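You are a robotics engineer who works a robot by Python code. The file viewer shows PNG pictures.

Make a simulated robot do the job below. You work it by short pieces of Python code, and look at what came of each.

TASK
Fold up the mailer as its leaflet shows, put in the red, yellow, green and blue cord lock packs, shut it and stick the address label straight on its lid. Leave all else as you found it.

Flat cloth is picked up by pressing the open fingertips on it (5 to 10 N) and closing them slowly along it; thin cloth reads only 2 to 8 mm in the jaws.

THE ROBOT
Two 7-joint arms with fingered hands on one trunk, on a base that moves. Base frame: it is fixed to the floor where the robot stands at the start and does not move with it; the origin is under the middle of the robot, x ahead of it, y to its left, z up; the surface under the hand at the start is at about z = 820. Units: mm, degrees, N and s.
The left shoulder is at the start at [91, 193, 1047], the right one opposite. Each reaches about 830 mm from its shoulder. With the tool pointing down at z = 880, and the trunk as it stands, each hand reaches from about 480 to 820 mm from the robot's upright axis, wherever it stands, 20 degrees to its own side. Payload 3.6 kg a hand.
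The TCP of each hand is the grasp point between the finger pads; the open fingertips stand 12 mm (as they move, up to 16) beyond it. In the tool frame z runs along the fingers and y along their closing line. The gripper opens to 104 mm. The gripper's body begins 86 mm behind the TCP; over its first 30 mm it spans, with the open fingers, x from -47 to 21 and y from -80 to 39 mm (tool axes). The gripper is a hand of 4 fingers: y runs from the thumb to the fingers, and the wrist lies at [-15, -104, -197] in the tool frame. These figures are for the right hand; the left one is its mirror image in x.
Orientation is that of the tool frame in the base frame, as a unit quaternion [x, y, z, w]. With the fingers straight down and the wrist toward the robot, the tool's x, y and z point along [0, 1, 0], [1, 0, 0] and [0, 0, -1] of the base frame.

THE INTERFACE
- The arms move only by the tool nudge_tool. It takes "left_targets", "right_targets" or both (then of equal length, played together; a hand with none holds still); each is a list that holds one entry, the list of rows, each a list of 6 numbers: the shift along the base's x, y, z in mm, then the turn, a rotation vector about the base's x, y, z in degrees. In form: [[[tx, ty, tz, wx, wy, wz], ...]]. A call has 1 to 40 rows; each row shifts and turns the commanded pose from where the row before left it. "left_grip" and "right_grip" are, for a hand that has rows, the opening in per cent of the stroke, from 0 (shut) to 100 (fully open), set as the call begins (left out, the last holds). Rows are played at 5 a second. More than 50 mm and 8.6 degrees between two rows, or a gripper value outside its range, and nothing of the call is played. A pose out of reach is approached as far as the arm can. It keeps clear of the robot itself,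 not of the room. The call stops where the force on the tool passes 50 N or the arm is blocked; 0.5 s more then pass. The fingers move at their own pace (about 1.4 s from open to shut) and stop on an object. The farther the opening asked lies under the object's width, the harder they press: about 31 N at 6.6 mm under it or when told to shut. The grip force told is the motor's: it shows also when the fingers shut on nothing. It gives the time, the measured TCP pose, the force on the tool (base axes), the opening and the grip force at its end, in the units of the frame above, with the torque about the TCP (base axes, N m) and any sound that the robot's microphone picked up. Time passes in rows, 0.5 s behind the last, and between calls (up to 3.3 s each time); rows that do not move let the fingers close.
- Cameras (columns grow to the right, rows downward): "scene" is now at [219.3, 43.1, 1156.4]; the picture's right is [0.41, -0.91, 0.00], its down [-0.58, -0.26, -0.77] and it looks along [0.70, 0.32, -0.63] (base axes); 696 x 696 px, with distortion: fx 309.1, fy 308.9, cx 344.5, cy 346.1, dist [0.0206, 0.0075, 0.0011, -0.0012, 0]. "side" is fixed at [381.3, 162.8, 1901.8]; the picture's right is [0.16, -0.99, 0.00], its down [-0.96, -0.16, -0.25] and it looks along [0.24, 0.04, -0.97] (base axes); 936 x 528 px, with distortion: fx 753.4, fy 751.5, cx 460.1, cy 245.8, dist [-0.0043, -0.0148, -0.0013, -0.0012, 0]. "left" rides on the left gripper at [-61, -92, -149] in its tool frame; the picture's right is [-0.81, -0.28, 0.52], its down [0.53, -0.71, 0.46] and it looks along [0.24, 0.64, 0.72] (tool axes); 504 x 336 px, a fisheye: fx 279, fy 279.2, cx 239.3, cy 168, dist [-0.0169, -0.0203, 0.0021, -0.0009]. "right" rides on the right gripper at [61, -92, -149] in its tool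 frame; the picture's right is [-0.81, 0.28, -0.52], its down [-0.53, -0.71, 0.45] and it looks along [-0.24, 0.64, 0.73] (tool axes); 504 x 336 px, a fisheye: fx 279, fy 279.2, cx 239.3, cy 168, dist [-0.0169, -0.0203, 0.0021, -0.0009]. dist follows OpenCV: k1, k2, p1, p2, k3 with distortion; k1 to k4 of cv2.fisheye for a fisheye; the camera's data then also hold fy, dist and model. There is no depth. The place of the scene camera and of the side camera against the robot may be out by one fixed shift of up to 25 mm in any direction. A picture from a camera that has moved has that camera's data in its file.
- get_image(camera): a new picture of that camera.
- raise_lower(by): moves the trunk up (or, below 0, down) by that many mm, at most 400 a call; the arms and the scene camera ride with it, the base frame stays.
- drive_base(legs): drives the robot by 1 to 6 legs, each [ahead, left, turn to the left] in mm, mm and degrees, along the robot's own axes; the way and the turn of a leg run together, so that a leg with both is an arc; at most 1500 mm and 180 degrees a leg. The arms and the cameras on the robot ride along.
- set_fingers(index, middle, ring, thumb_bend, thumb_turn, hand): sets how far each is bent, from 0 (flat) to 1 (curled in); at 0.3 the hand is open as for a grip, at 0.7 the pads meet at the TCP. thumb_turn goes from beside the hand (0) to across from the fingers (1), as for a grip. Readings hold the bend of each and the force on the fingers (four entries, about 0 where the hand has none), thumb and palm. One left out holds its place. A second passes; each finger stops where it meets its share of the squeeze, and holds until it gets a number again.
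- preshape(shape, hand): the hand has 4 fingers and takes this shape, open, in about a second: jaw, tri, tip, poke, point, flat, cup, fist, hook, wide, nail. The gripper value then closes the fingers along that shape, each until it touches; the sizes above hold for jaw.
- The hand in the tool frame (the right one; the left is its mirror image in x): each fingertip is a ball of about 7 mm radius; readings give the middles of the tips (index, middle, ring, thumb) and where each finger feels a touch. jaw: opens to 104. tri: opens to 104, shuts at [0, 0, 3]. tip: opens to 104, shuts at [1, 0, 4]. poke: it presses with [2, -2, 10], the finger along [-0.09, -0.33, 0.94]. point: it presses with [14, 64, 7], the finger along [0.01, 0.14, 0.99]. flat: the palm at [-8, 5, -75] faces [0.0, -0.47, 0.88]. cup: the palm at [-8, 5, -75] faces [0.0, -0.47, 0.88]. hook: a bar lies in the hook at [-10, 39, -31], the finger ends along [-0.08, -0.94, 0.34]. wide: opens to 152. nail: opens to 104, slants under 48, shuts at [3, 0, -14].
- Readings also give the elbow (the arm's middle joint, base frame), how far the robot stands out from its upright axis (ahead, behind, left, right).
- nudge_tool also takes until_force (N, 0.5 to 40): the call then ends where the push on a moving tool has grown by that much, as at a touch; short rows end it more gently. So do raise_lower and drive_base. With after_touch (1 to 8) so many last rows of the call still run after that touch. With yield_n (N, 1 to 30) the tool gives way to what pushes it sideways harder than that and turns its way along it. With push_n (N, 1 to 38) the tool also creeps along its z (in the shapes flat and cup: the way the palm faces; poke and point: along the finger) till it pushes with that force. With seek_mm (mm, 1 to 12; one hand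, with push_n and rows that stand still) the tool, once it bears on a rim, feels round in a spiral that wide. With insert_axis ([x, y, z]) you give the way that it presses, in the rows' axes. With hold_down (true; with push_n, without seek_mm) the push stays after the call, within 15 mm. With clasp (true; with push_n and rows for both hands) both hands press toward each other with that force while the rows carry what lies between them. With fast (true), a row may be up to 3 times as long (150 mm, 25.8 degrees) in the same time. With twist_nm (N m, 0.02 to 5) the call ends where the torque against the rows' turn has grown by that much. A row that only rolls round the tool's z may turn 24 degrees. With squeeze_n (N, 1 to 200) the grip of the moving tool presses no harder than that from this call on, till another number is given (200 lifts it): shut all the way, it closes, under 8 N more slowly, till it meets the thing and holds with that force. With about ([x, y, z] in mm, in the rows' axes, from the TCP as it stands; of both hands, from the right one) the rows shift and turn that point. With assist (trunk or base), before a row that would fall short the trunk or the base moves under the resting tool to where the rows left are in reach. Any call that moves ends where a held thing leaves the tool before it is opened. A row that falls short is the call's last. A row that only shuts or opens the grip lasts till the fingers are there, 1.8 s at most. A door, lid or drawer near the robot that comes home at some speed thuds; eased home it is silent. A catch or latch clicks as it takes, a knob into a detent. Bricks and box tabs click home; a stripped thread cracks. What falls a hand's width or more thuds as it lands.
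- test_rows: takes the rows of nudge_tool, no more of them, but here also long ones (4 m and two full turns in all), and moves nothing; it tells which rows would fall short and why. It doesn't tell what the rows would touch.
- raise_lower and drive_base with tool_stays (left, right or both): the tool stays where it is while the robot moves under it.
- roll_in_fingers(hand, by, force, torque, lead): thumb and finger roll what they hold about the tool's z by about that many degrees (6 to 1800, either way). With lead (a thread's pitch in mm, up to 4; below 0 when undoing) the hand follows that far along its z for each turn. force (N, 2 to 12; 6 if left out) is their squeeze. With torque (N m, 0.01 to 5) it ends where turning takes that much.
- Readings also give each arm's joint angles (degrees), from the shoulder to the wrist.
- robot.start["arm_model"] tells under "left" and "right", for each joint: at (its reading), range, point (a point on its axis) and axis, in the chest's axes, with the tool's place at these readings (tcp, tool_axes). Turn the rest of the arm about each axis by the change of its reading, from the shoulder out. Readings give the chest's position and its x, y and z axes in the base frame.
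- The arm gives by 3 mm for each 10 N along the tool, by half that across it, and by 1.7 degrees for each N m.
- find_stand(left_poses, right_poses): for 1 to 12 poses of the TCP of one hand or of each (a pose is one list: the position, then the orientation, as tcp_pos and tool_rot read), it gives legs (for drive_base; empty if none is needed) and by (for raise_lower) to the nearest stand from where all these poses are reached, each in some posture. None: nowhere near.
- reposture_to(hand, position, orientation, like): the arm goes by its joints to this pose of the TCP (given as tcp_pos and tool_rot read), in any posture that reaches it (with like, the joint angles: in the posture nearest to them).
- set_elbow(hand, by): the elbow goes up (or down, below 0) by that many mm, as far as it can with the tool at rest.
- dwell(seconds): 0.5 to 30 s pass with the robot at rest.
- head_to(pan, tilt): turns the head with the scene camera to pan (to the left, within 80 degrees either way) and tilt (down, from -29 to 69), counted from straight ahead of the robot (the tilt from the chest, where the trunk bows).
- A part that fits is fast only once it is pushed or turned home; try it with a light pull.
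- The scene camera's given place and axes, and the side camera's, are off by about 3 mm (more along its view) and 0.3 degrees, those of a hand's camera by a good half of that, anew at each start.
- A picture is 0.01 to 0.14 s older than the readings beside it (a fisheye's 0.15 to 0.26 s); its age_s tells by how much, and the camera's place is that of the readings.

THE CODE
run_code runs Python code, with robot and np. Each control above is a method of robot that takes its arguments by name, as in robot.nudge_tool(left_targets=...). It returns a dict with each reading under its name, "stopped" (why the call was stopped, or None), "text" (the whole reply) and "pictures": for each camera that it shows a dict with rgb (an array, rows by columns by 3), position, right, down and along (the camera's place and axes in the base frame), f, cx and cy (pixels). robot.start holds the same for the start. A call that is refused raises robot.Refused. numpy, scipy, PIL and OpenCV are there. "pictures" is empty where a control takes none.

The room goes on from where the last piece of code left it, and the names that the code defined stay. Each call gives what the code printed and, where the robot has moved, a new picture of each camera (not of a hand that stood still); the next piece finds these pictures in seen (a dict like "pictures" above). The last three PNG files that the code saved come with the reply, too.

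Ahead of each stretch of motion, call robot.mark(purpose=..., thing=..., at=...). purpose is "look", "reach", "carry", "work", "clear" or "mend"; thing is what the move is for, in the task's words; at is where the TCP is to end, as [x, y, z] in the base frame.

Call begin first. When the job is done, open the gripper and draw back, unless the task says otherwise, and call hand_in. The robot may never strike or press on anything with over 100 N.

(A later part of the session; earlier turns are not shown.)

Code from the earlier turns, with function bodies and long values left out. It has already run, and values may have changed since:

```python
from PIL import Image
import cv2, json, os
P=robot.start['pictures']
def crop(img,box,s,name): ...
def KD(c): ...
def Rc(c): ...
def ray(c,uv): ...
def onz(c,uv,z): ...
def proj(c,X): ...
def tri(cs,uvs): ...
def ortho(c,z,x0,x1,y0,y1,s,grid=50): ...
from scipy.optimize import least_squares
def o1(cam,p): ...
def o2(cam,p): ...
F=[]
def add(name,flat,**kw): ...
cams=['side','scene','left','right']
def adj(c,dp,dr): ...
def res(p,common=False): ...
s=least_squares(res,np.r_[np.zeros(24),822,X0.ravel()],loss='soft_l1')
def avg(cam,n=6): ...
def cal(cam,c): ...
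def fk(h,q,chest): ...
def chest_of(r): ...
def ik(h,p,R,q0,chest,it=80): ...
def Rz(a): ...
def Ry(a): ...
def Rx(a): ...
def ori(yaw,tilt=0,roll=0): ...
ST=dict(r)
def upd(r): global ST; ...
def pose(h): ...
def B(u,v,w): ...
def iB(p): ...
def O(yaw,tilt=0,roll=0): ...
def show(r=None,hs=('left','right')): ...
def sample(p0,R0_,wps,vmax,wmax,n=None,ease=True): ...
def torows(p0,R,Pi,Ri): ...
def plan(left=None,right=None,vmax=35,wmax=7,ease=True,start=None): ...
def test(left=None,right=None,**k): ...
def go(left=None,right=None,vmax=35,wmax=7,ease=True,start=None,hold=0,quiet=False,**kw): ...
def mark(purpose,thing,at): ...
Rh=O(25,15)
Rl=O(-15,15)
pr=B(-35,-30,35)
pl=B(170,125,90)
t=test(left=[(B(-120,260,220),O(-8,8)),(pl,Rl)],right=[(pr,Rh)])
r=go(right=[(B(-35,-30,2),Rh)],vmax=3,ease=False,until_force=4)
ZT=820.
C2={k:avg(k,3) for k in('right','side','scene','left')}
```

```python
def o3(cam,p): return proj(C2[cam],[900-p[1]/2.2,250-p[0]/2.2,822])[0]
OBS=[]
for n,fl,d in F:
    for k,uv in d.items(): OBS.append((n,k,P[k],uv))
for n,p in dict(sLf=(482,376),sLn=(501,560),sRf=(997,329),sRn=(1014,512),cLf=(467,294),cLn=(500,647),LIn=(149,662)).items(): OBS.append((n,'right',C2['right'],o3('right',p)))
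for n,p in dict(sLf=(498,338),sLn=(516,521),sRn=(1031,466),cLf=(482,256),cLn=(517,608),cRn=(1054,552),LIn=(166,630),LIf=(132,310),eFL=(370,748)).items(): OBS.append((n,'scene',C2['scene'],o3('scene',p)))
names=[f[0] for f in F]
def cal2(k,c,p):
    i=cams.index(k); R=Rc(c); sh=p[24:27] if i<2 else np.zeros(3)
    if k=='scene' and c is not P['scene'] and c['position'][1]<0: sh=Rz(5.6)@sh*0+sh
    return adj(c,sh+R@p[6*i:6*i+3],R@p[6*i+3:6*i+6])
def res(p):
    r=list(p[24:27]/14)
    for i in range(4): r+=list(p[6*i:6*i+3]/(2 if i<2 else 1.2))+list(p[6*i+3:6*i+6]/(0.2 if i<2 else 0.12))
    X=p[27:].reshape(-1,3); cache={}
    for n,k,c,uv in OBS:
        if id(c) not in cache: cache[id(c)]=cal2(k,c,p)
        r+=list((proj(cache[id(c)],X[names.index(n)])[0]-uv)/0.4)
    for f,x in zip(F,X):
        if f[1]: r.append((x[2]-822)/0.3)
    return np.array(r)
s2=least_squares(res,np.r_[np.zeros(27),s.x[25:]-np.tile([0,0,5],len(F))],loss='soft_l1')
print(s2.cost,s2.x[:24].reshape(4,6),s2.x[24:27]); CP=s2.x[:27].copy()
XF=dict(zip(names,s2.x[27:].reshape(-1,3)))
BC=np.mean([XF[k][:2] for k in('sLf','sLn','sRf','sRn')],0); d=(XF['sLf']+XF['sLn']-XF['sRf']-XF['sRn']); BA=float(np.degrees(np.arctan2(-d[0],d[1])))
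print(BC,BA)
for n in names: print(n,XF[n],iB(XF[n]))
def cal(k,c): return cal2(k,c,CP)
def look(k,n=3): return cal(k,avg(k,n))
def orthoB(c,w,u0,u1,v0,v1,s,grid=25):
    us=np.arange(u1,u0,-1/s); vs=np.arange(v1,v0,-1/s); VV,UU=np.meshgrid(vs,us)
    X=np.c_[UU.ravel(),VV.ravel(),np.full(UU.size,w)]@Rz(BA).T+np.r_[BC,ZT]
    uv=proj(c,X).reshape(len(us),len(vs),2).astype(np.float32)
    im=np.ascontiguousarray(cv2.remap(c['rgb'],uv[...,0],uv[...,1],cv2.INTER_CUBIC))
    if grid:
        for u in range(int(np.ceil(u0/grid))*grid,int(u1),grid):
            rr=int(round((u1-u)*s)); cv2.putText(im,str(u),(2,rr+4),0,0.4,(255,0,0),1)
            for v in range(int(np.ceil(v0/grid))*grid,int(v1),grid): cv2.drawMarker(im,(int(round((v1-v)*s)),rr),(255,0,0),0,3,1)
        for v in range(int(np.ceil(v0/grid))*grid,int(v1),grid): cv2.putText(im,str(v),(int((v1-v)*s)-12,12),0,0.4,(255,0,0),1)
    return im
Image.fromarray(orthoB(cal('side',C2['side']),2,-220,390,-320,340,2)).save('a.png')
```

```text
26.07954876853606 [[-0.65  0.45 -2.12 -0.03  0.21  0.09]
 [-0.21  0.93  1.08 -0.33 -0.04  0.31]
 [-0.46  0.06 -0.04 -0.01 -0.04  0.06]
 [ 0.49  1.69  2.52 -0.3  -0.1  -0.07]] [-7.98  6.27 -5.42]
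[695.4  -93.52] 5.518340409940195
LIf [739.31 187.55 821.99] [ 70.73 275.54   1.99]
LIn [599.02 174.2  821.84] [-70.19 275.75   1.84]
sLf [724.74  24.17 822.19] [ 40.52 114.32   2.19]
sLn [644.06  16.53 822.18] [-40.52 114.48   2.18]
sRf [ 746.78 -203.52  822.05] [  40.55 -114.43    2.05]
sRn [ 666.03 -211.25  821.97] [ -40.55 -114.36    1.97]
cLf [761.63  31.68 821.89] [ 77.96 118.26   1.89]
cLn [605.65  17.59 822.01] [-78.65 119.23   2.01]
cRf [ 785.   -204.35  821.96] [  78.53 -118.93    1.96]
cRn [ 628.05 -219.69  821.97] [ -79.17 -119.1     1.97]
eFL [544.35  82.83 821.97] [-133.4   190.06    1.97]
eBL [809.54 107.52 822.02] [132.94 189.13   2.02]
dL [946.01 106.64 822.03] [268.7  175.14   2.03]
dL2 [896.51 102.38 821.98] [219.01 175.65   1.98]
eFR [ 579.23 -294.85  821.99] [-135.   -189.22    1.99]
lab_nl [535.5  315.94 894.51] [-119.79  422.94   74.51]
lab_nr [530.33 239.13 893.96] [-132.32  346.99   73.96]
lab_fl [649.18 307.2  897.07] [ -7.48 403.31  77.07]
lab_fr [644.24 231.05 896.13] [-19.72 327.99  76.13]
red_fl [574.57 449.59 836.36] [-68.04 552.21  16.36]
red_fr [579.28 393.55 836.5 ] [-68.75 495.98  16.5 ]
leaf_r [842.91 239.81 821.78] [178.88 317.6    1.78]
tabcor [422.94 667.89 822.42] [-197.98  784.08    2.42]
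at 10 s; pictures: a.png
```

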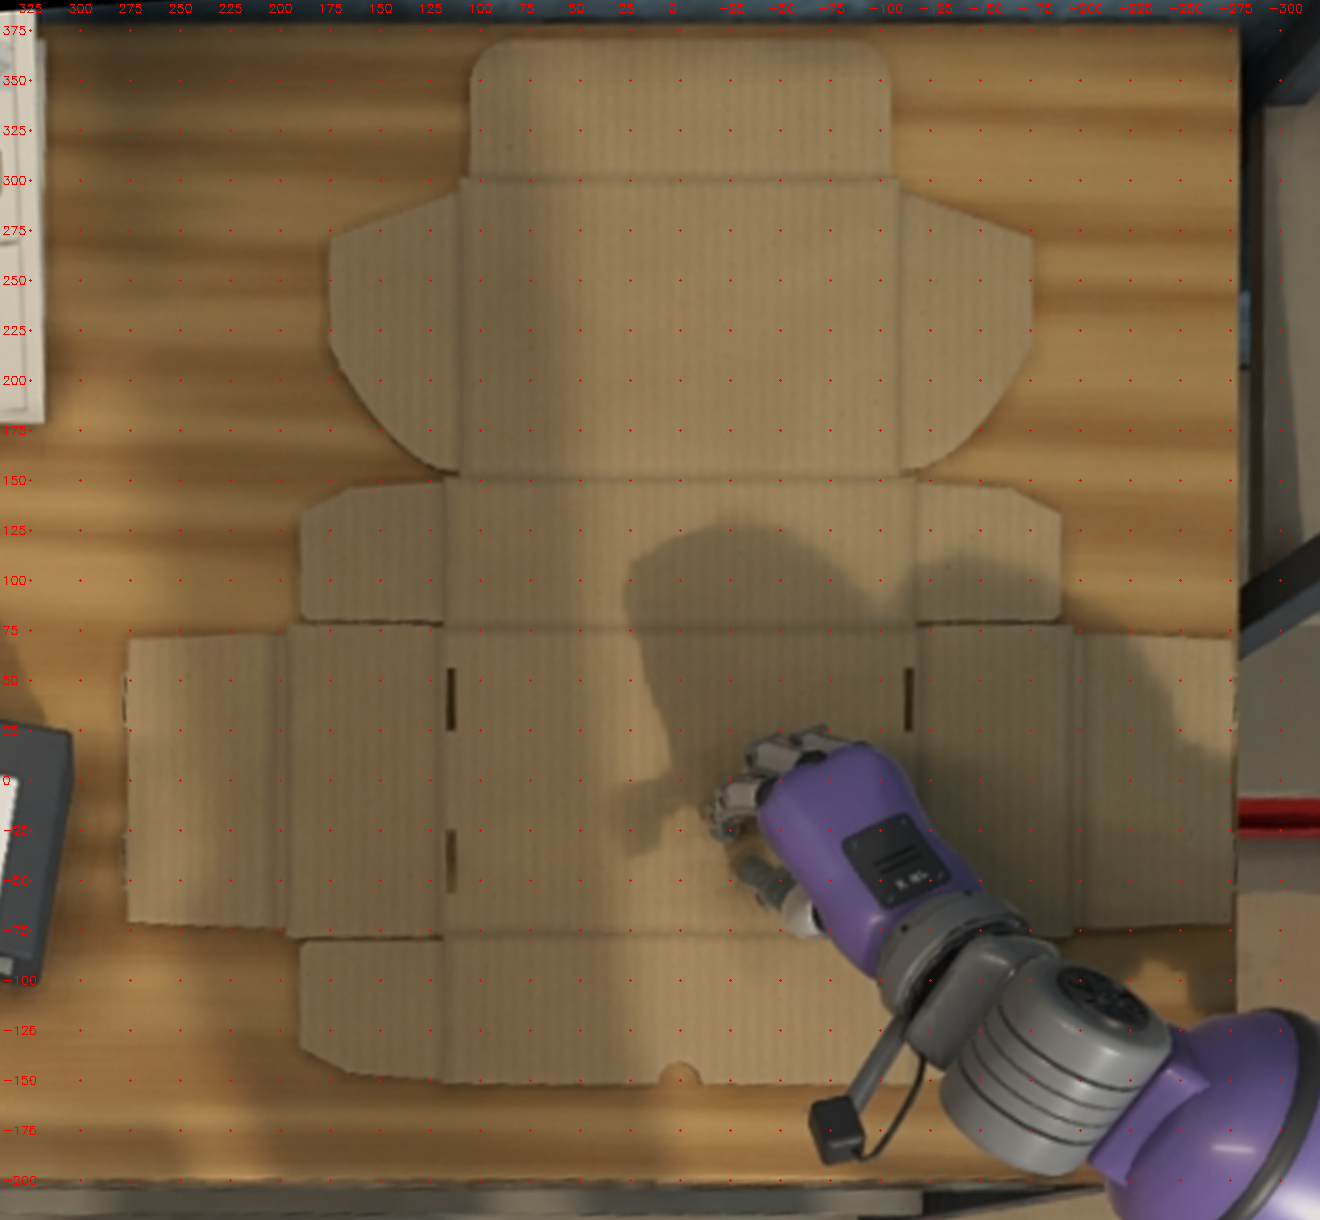

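```python
BC0=BC.copy(); BA0=BA
p,R=pose('right'); dvec=Rz(BA)@np.array([-78,-35,0.])
mark('work','mailer',p+dvec)
st=dvec*0.05
r=upd(robot.nudge_tool(right_targets=[[[0]*6]*3+[[*map(float,st),0,0,0]]*4],push_n=8)); show(r,['right'])
Image.fromarray(orthoB(look('side'),2,-260,390,-340,340,1.6)).save('a.png')
```

```text
t 12.0 stopped: None
right tcp [ 650.  -129.9  837.3] box [-48.7 -31.8  17.3] F [4.5 0.5 8.2] w 11.9 jaw ff [0.0, 0.0, 0.0, 0.1, 7.8, 0.0]
   tips(box) [[-39.8, -20.8, 16.7], [-32.4, -36.5, 16.4], [-25.8, -50.5, 21.0], [-55.1, -35.2, 13.4]] q [111.0, 34.0, -81.0, 105.0, -142.0, 59.0, -124.0] elb [ 430. -496.  982.]
  > right_touch: [-, -, -, [4.5, -10.6, 10.9]]
  > right joints allow a turn about the tool's z of: [180.0, -30.0]
at 12 s; pictures: scene, right, side, a.png
```

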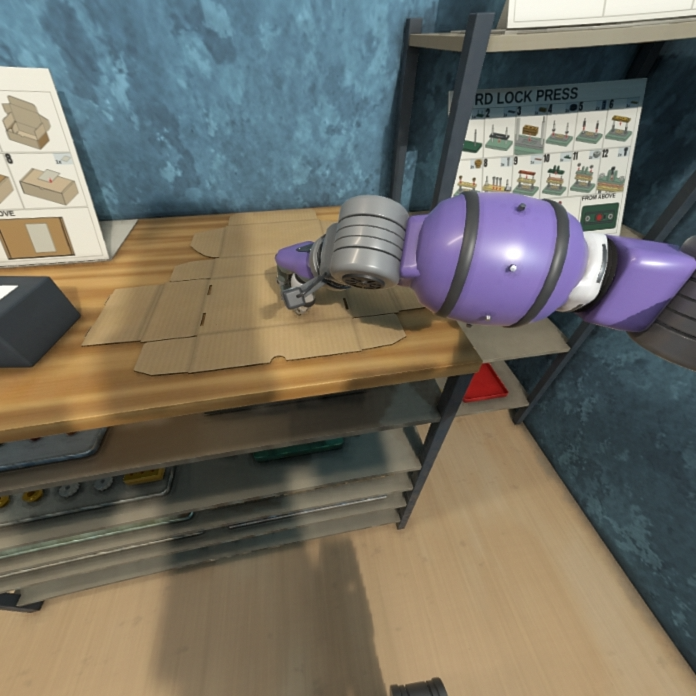

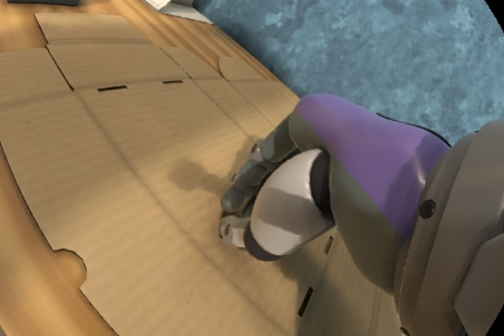

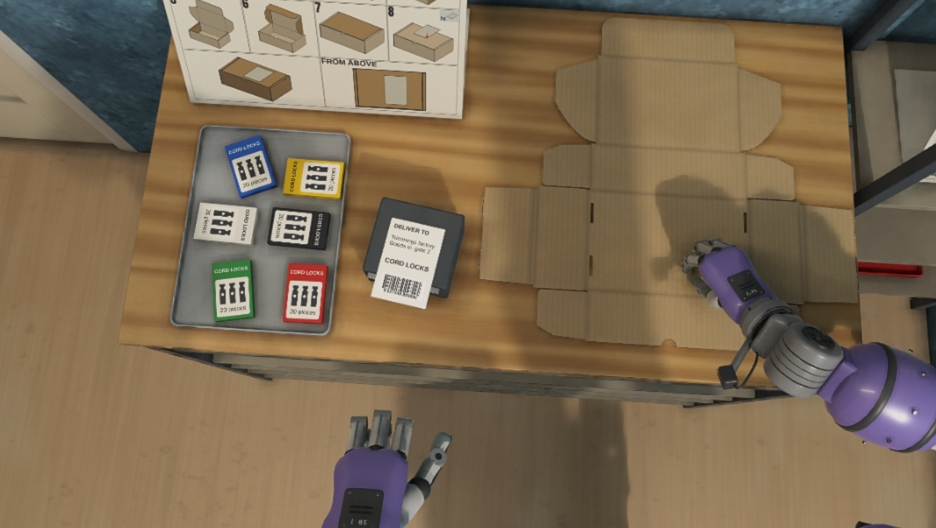

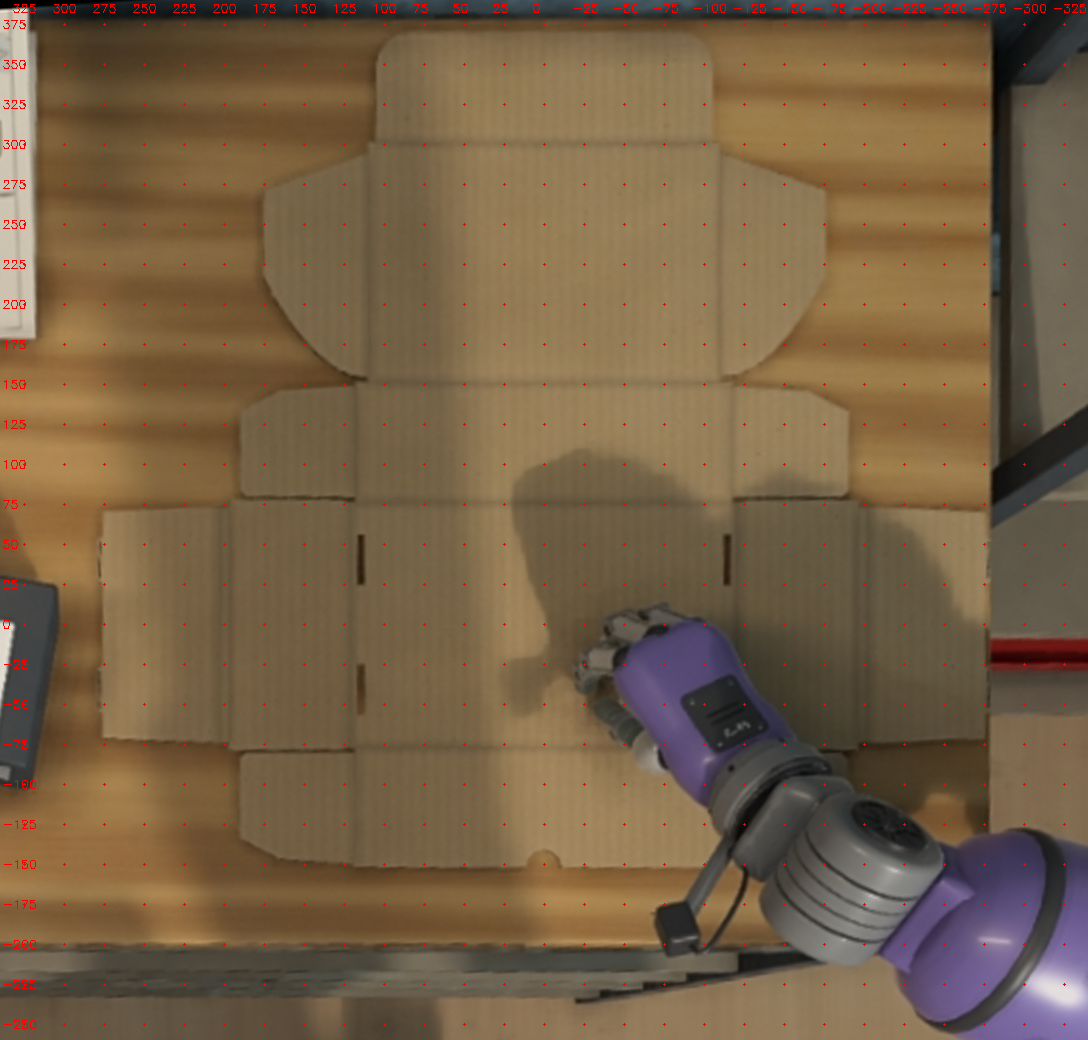

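```python
mark('mend','mailer',B(-100,-60,0))
Rh=O(25,20)
r=go(right=[(B(-62,-38,34),O(25,17)),(B(-100,-58,42),Rh)],vmax=20)
r=upd(robot.set_fingers(hand='right',index=0.22,middle=0.22,ring=0.2,thumb_bend=0.6,thumb_turn=0.15)); show(r,['right']); print(r['right_fingertips'],r['right_bend'])
```

```text
t 13.5 stopped: None
right tcp [ 601.  -163.5  855.1] box [-100.7  -60.6   35.1] F [ 0.  -0.8  0.9] w 11.3 jaw ff [0.0, 0.1, 0.0, 0.1, 0.0, 0.1]
   tips(box) [[-91.9, -49.4, 35.4], [-84.4, -65.1, 35.2], [-77.9, -79.2, 39.8], [-111.9, -65.9, 27.7]] q [109.0, 44.0, -79.0, 122.0, -148.0, 63.0, -118.0] elb [ 401. -543.  982.]
  > right joints allow a turn about the tool's z of: [320.0, -40.0]
t 14.8 stopped: None
right tcp [ 601.2 -163.   857. ] box [-100.4  -60.1   37. ] F [0.  0.5 0.9] w 80.7 fingers ff [0.1, 0.0, 0.1, 0.1, 0.0, 0.0]
   tips(box) [[-47.5, -26.9, 58.6], [-35.4, -41.4, 58.0], [-28.2, -57.8, 65.3], [-139.7, -29.0, 33.5]] q [109.0, 44.0, -79.0, 122.0, -148.0, 63.0, -118.0] elb [ 407. -544.  982.]
  > left_mean force: [-0.06, -0.31, 0.0]
  > right_mean force: [0.14, -0.1, 0.21]
[[7.1, 65.7, 0.2], [-11.2, 69.9, 2.4], [-29.1, 71.8, -4.6], [45.0, -21.9, -4.1]] [0.24, 0.23, 0.21, 0.49, 0.71]
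at 15 s; pictures: scene, right, side
```

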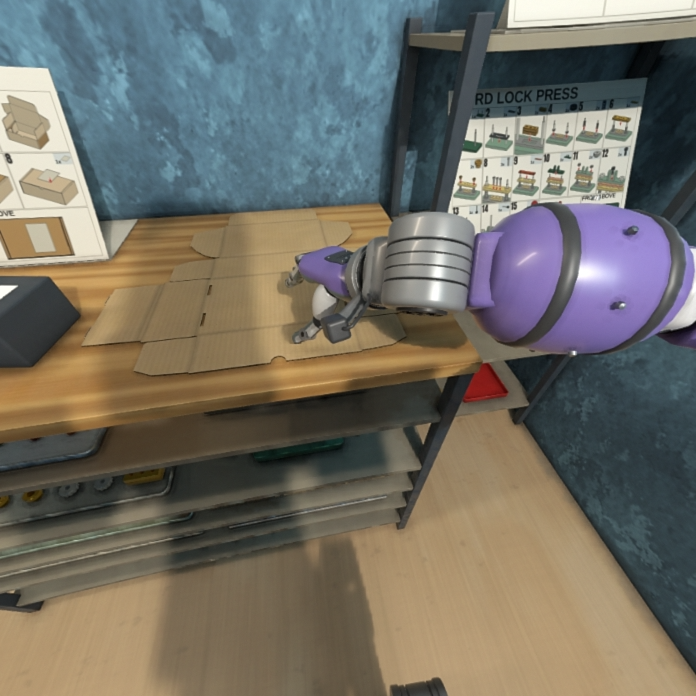

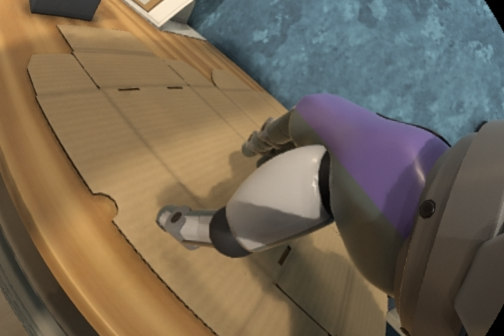

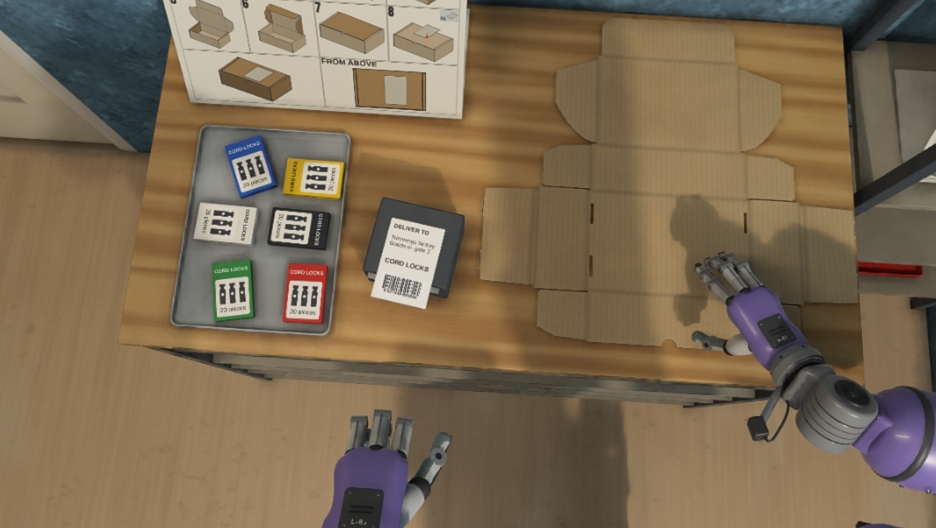

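```python
r=upd(robot.get_image(camera='right')); show(r,['right']); print(r['right_fingertips'],r['right_bend'])
```

```text
Traceback (most recent call last):
  File "code16", line 2, in <module>
    r=upd(robot.get_image(camera='right')); show(r,['right']); print(r['right_fingertips'],r['right_bend'])
                                            ~~~~^^^^^^^^^^^^^
  File "code9", line 16, in show
    print('t',r['time_s'],'stopped:',r['stopped'])
              ~^^^^^^^^^^
KeyError: 'time_s'
at 15 s; pictures: none, as the robot has not moved
```

```python
r=upd(robot.dwell(seconds=0.5)); show(r,['right']); print(r['right_fingertips'],r['right_bend'])
```

```text
t 15.3 stopped: None
right tcp [ 601.1 -163.   856.9] box [-100.5  -60.1   36.9] F [-1.2  0.7 -0.4] w 85.4 fingers ff [0.1, 0.1, 0.0, 0.0, 0.0, 0.0]
   tips(box) [[-47.6, -26.9, 58.4], [-33.8, -40.6, 59.8], [-27.3, -57.1, 65.8], [-147.3, -17.1, 40.8]] q [109.0, 44.0, -79.0, 122.0, -148.0, 63.0, -118.0] elb [ 407. -544.  982.]
  > left_mean force: [-0.19, -0.02, -0.15]
  > right_mean force: [0.19, -0.25, 0.21]
[[7.1, 65.7, 0.2], [-11.2, 72.4, 1.1], [-28.9, 73.1, -4.9], [58.9, -21.0, -11.7]] [0.24, 0.22, 0.2, 0.62, 0.59]
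at 15 s; pictures: scene, right, side
```

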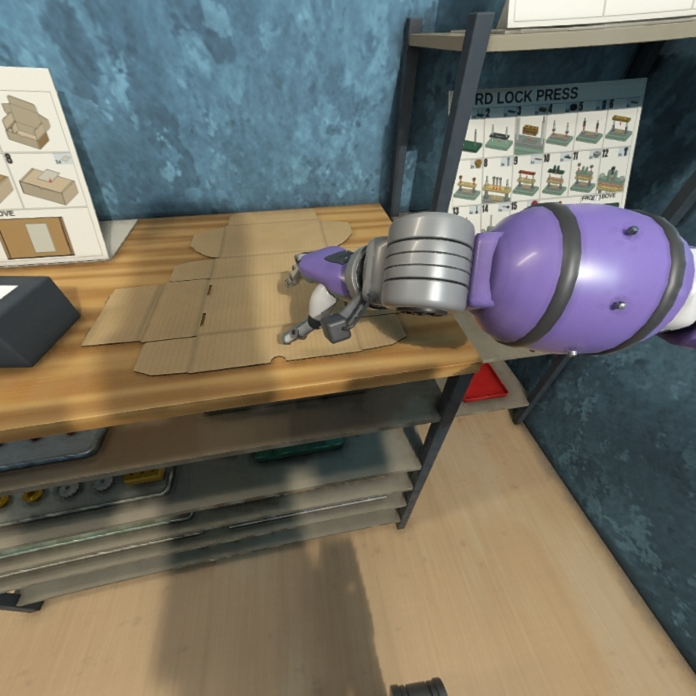

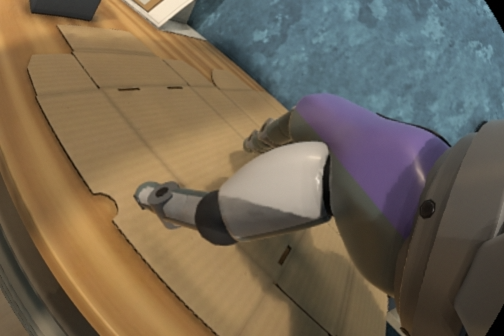

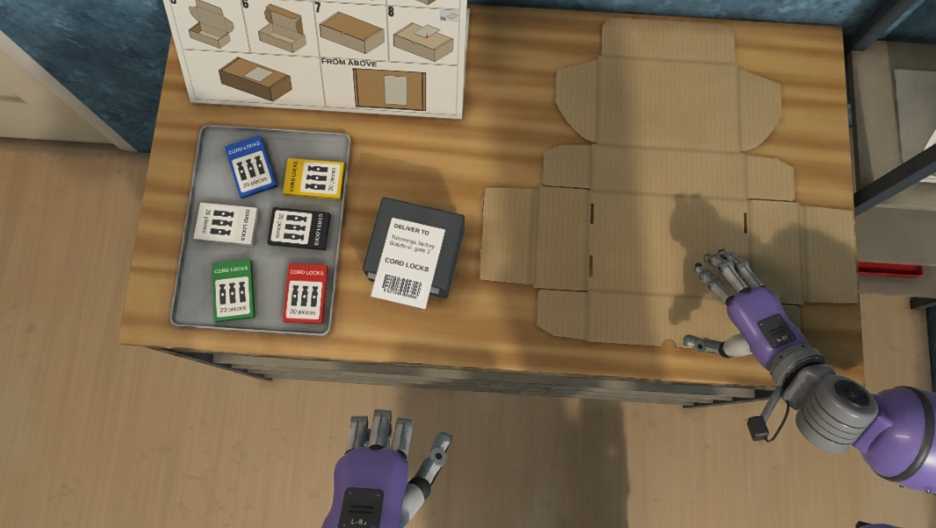

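```python
mark('reach','mailer',B(-88,-52,-13))
r=go(right=[(B(-90,-52,12),Rh,4),(B(-90,-52,-22),Rh,4)],ease=False,until_force=4)
print(r['right_fingertips'],r['right_bend'])
```

```text
t 19.1 stopped: stopped in row 16 (right hand): the force on the tool changed by as much as was asked; the commanded pose now lies on the row's line, as far along as the tool got
right tcp [ 610.9 -154.   804. ] box [-89.9 -52.1 -16. ] F [0.7 0.7 4.4] w 107.1 fingers ff [0.0, 3.4, 0.0, 0.1, 0.0, 0.0]
   tips(box) [[-32.3, -17.2, 15.1], [-23.1, -33.6, 8.0], [-17.4, -50.2, 14.6], [-147.2, 21.0, 26.8]] q [102.0, 41.0, -82.0, 118.0, -158.0, 58.0, -116.0] elb [ 398. -530.  952.]
  > right_touch: [-, [-11.5, 70.7, 6.5], -, -]
  > right joints allow a turn about the tool's z of: [350.0, -40.0]
  > stopped in row 16 (right hand): the force on the tool changed by as much as was asked; the commanded pose now lies on the row's line, as far along as the tool got
[[7.3, 73.6, -5.3], [-11.4, 72.4, 1.9], [-28.9, 73.1, -4.9], [90.3, -4.6, -47.8]] [0.19, 0.22, 0.2, 0.55, 0.19]
at 19 s; pictures: scene, right, side
```

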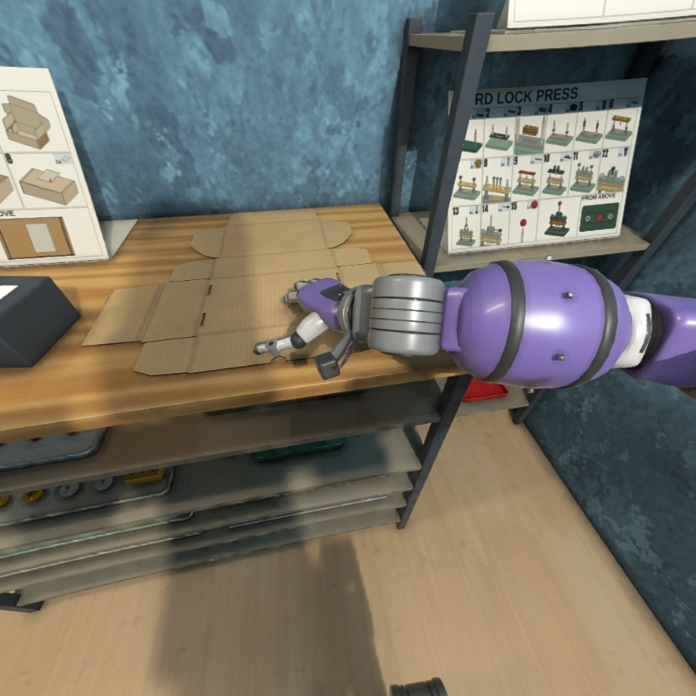

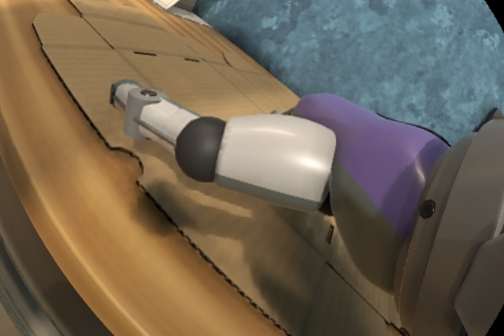

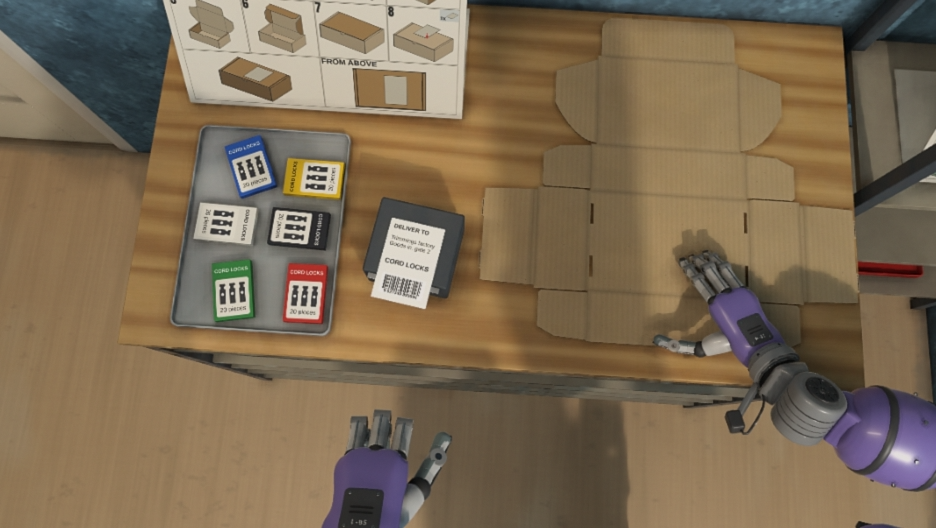

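```python
p,R=pose('right')
test(right=[(p+dvec,R)])
mark('work','mailer',p+dvec)
r=upd(robot.nudge_tool(right_targets=[[[*map(float,dvec*0.03),0,0,0]]*2+[[*map(float,dvec*0.06),0,0,0]]*3],push_n=5)); show(r,['right'])
Image.fromarray(orthoB(look('side'),2,-260,390,-340,340,1.6)).save('a.png')
```

```text
4 rows: every row is in reach
right fingertips at the last pose, as now bent (base frame): [[592.0, -156.0, 833.0], [602.0, -171.0, 826.0], [609.0, -188.0, 833.0], [473.0, -128.0, 847.0]]
t 20.6 stopped: None
right tcp [ 596.4 -161.6  801.8] box [-105.1  -58.2  -18.2] F [1.7 1.5 4.8] w 106.0 fingers ff [0.1, 5.3, 0.0, 0.0, 0.1, 0.1]
   tips(box) [[-48.5, -22.6, 10.8], [-36.0, -37.7, 7.9], [-32.7, -56.2, 12.8], [-162.9, 14.5, 24.5]] q [101.0, 43.0, -82.0, 121.0, -160.0, 59.0, -114.0] elb [ 394. -542.  946.]
  > right_touch: [-, [-11.4, 73.7, 5.8], -, -]
  > right joints allow a turn about the tool's z of: [350.0, -40.0]
at 21 s; pictures: scene, right, side, a.png
```

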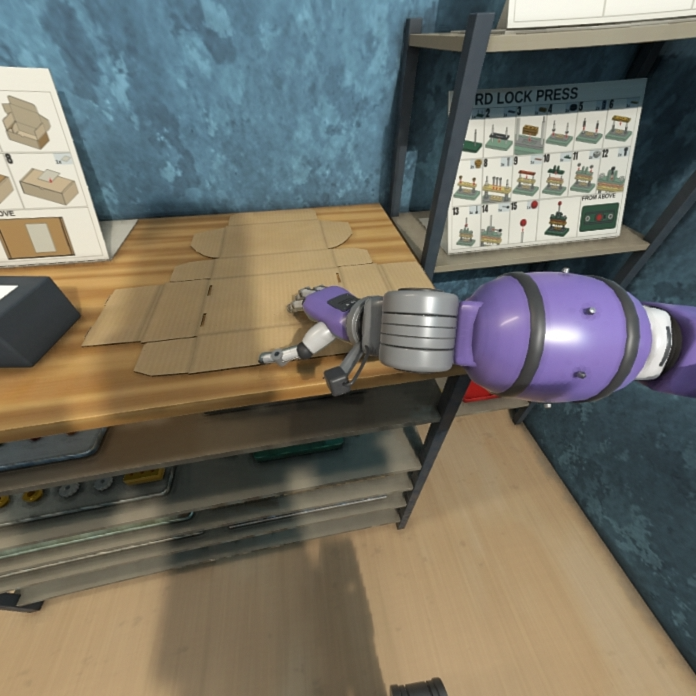

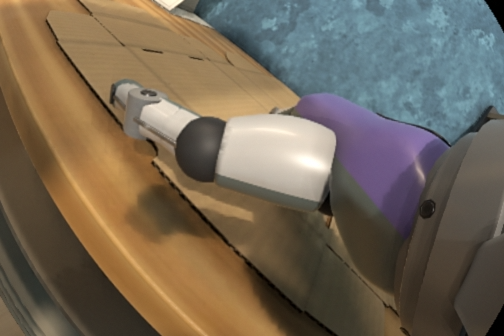

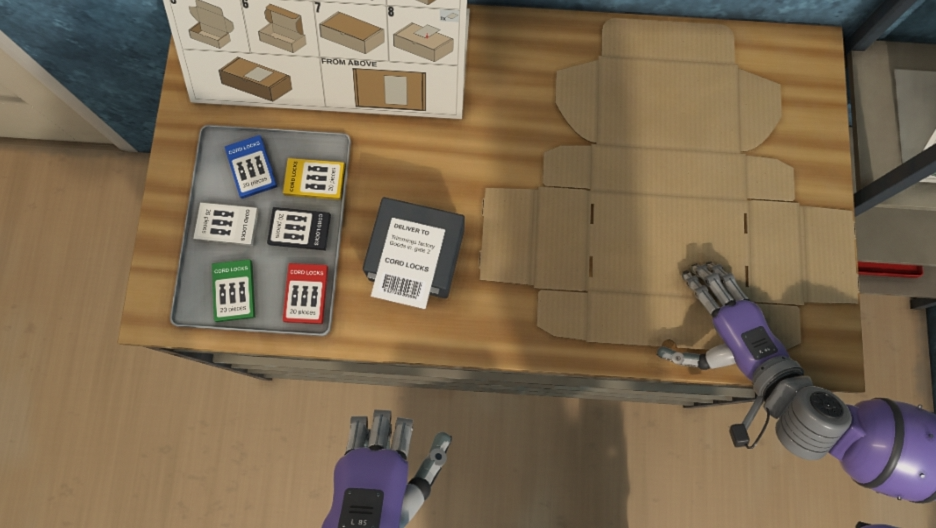

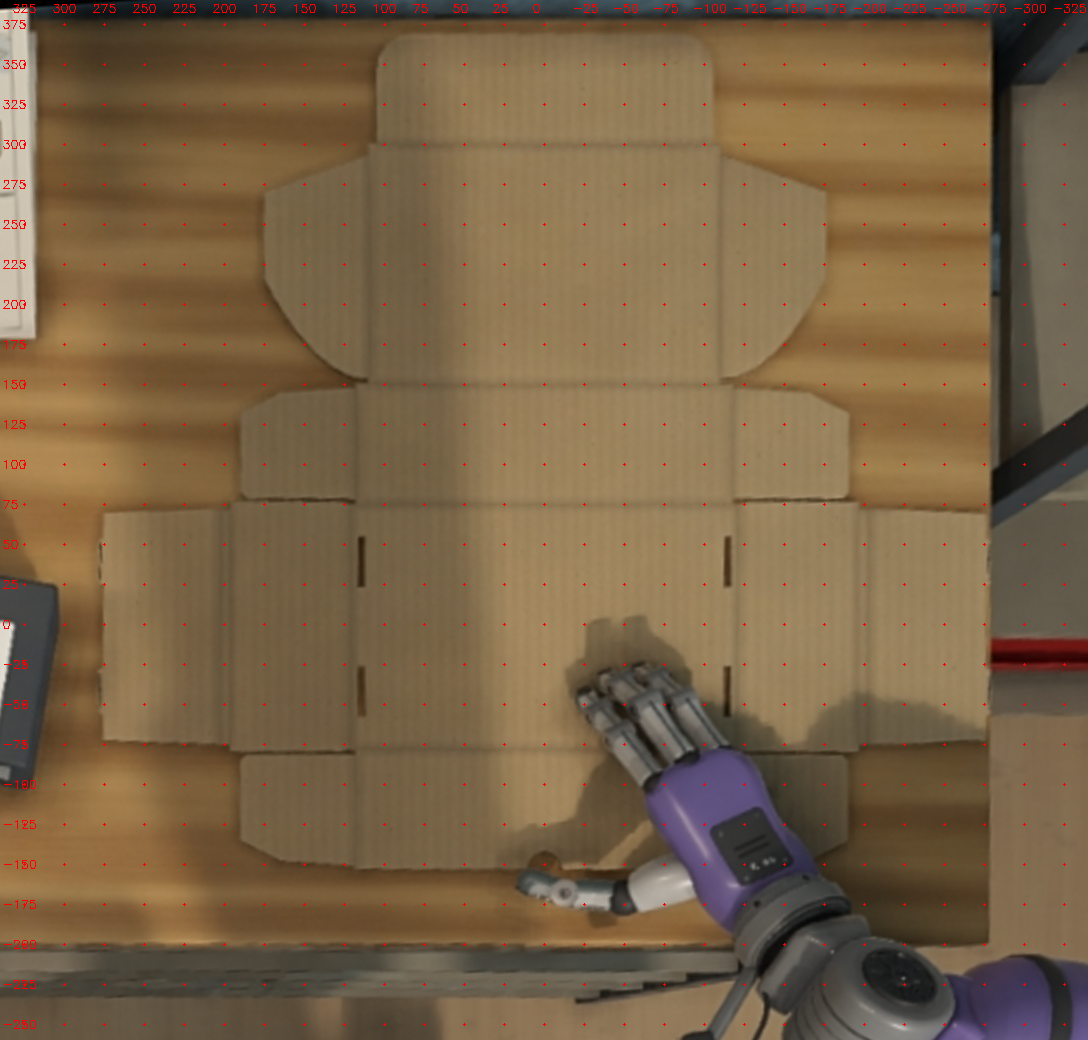

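```python
BC=BC+(Rz(BA)@np.array([-0.8,-0.3,0]))[:2]
mark('reach','mailer lid',B(250,152,20))
r=upd(robot.drive_base(legs=[[90,0,0]],tool_stays='right')); show(); print(r['robot x, y, heading'],r['chest position'])
ch=chest_of(r)
hookpt=np.array([9.9,41.0,-8.3])
def tcp_for(pt_world,R,pt_tool): return np.array(pt_world)-R@np.array(pt_tool)
Rl=O(0,15)
for w,u in((10,292),(120,230)):
    pl=tcp_for(B(u,152,w),Rl,hookpt)
    print(ik('left',pl,Rl,[100,15,-45,50,30,-46,25],ch)[:3])
```

```text
t 23.6 stopped: None
left tcp [ 363.6  232.  1107.8] box [-298.2  356.2  287.8] F [0.1 0.2 0.7] w 40.0 hook ff [0.1, 0.0, 0.0, 0.0, 0.0, 0.0]
   tips(box) [[-265.2, 347.8, 304.0], [-260.9, 366.4, 298.8], [-267.6, 384.0, 304.1], [-249.6, 307.5, 330.2]] q [22.0, 87.0, 78.0, 119.0, 103.0, -115.0, 30.0] elb [ 133.  325. 1060.]
right tcp [ 595.7 -163.5  800.7] box [-105.2  -59.8  -19.3] F [-1.   0.3  5.6] w 106.5 fingers ff [0.5, 5.2, 0.1, 0.1, 0.0, 0.1]
   tips(box) [[-48.5, -25.1, 8.6], [-37.2, -40.5, 8.0], [-32.6, -58.0, 11.3], [-162.5, 13.2, 23.7]] q [86.0, 44.0, -69.0, 132.0, -164.0, 69.0, -121.0] elb [ 409. -542.  898.]
  > right_touch: [[7.2, 69.4, 1.5], [-10.6, 73.3, 4.0], -, -]
  > cut short: leg 1
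[91.5, -183.8, 5.7] [160.5, -177.1, 1060.2]
(array([116.54,   8.67, -93.93,  19.23,  75.65, -31.19,  21.14]), np.float64(48.53746216664357), np.float64(1.7188569930355035))
(array([113.12,  18.47, -48.87,  51.54,  35.97, -61.48,  24.14]), np.float64(1.4210854715202004e-13), np.float64(3.2345579905393164e-14))
at 24 s; pictures: scene, left, side
```

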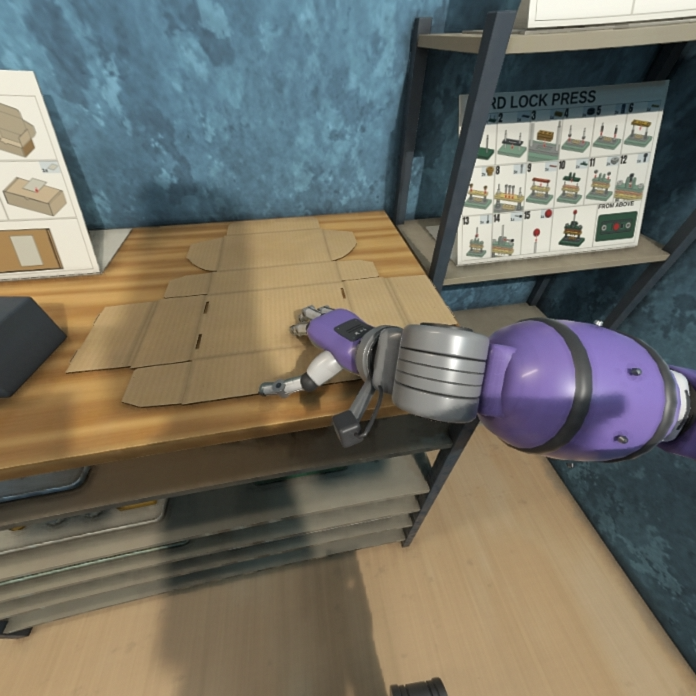

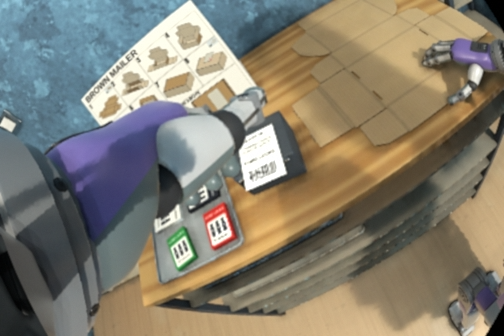

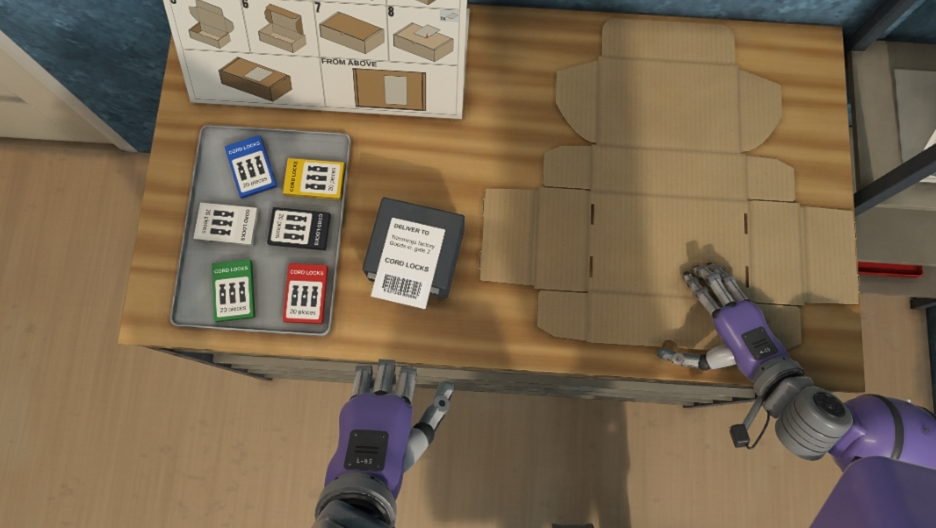

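```python
r=upd(robot.set_elbow(hand='right',by=110)); show(r,['right'])
r=upd(robot.drive_base(legs=[[55,0,0]],tool_stays='right')); show(); print(r['robot x, y, heading'],r['chest position'])
ch=chest_of(r)
for w,u in((10,292),(120,230)):
    pl=tcp_for(B(u,152,w),Rl,hookpt)
    print(ik('left',pl,Rl,[100,15,-45,50,30,-46,25],ch)[:3])
```

```text
t 24.4 stopped: None
right tcp [ 595.  -162.4  801.8] box [-105.8  -58.6  -18.2] F [0.1 0.1 0.3] w 106.2 fingers ff [0.0, 0.9, 0.0, 0.0, 0.0, 0.0]
   tips(box) [[-50.1, -23.4, 12.2], [-37.5, -37.6, 9.3], [-33.5, -56.7, 13.0], [-163.6, 14.0, 24.6]] q [85.0, 44.0, -69.0, 132.0, -165.0, 69.0, -120.0] elb [ 406. -547.  901.]
  > right_touch: [-, [-10.7, 74.3, 5.5], -, -]
  > right hand out of reach, approached as far as the arm can: row 1
t 27.0 stopped: None
left tcp [ 365.   233.6 1107.4] box [-296.6  357.7  287.4] F [-0.8 -0.2  0.1] w 40.0 hook ff [0.0, 0.0, 0.1, 0.0, 0.1, 0.0]
   tips(box) [[-263.7, 349.3, 303.6], [-259.3, 367.9, 298.4], [-266.1, 385.5, 303.7], [-248.1, 308.9, 329.8]] q [22.0, 87.0, 78.0, 119.0, 103.0, -115.0, 30.0] elb [ 138.  324. 1060.]
right tcp [ 595.3 -163.8  801.5] box [-105.6  -60.   -18.5] F [-0.6  0.1  1.1] w 105.7 fingers ff [0.5, 0.5, 0.0, 0.0, 0.1, 0.0]
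   tips(box) [[-50.0, -25.7, 10.7], [-37.1, -39.4, 9.0], [-33.1, -57.8, 12.2], [-163.5, 12.5, 24.5]] q [84.0, 43.0, -66.0, 132.0, -164.0, 69.0, -123.0] elb [ 408. -542.  894.]
  > right_touch: [[6.8, 68.1, 3.0], [-10.9, 74.6, 4.6], -, -]
  > cut short: leg 1
[90.0, -183.0, 5.4] [163.3, -177.6, 1060.4]
(array([116.61,   8.71, -93.25,  19.19,  75.23, -31.33,  20.85]), np.float64(44.212589946293626), np.float64(1.5689209451343933))
(array([112.72,  19.17, -49.  ,  53.02,  36.01, -61.99,  24.71]), np.float64(2.5421149729252077e-13), np.float64(2.5794947460096243e-14))
at 27 s; pictures: scene, side
```

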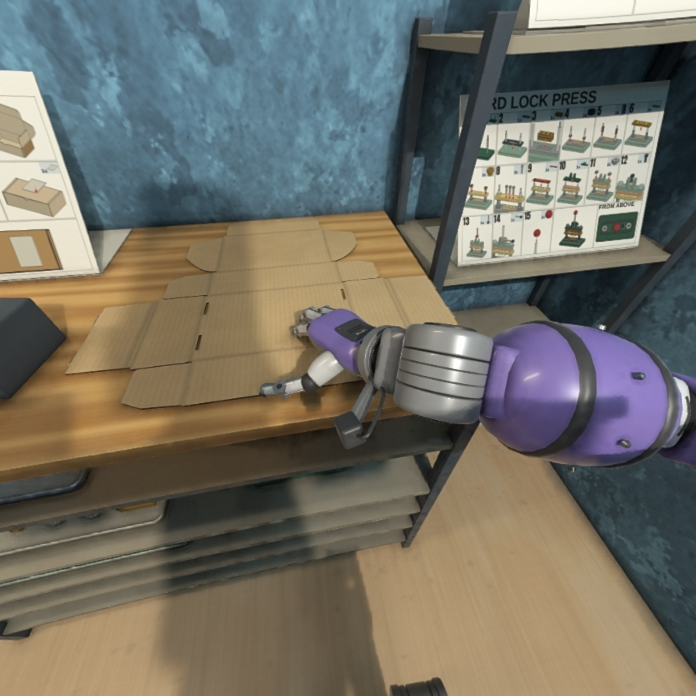

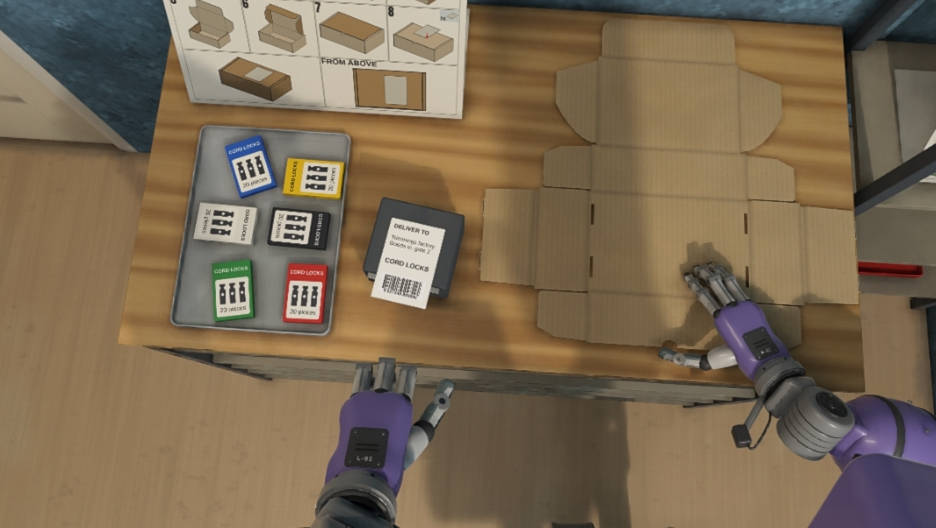

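```python
def tips(h):
    p,R=pose(h); return p+np.array(ST[h+'_fingertips'])@R.T
def simik(h,wps,q=None,chest=None,vmax=15):
    chest=chest or chest_of(ST); q=np.array(q if q is not None else ST[h+'_joint angles'],float)
    p0,R0_,_,_=fk(h,q,chest)
    Pi,Ri=sample(p0,R0_,wps,vmax,4,None,False); worst=0
    for p,R in zip(Pi,Ri):
        q,e,a,pts=ik(h,p,R,q,chest,it=14); worst=max(worst,e+3*a)
    return q.round(),round(worst,1),pts[3].round()
mt=np.array(ST['right_fingertips'][1]); tp=tips('right')[1]
back=Rz(BA)@np.array([-55,0,0.])
for yw,tl in((25,20),(40,20),(50,20),(60,20),(40,10),(50,12),(10,20)):
    Rn=O(yw,tl); pn=tcp_for(tp+[0,0,3],Rn,mt)
    print(yw,tl,simik('right',[(pn,Rn),(pn+back,Rn)]))
    a=plan(right=[(pn,Rn),(pn+back,Rn)]); print('    ',robot.test_rows(**a)['text'].split('\n')[0][:250])
```

```text
25 20 (array([  91.,   46.,  -79.,  143., -164.,   77., -111.]), np.float64(27.7), array([ 417., -553.,  921.]))
     right hand would fall short: row 2 (row 2: joint 5 at its end (1 is at the shoulder); short by 29.0 mm and 0.0 degrees; another posture of the arm reaches the last pose; with assist the robot looks for a place from which the rows are in reach)
40 20 (array([  89.,   57.,  -73.,  139., -153.,   52., -129.]), np.float64(0.0), array([ 384., -597.,  942.]))
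     every row is in reach
50 20 (array([ 105.,   62.,  -88.,  133., -141.,   34., -140.]), np.float64(0.0), array([ 385., -612.,  990.]))
     every row is in reach
60 20 (array([ 133.,   60., -119.,  125., -123.,   14., -154.]), np.float64(31.2), array([ 402., -606., 1059.]))
     right hand would fall short: row 7 (row 7: joint 7 at its end (1 is at the shoulder); short by 3.0 mm and 1.0 degrees; another posture of the arm reaches the last pose; with assist the robot looks for a place from which the rows are in reach)
40 10 (array([ 110.,   54.,  -86.,  136., -137.,   58., -128.]), np.float64(0.0), array([ 421., -583.,  997.]))
     every row is in reach
50 12 (array([ 117.,   59.,  -94.,  132., -128.,   42., -142.]), np.float64(0.0), array([ 407., -600., 1019.]))
     every row is in reach
10 20 (array([ 125.,   28., -113.,  141., -163.,   95.,  -70.]), np.float64(24.3), array([ 497., -462., 1035.]))
     right hand would fall short: row 1, 2, 3, 4, 5, 6 (row 1: joint 5 at its end (1 is at the shoulder); short by 5.0 mm and 2.0 degrees; another posture of the arm reaches the last pose; with assist the robot looks for a place from which the rows are in
at 27 s; pictures: scene, side
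```

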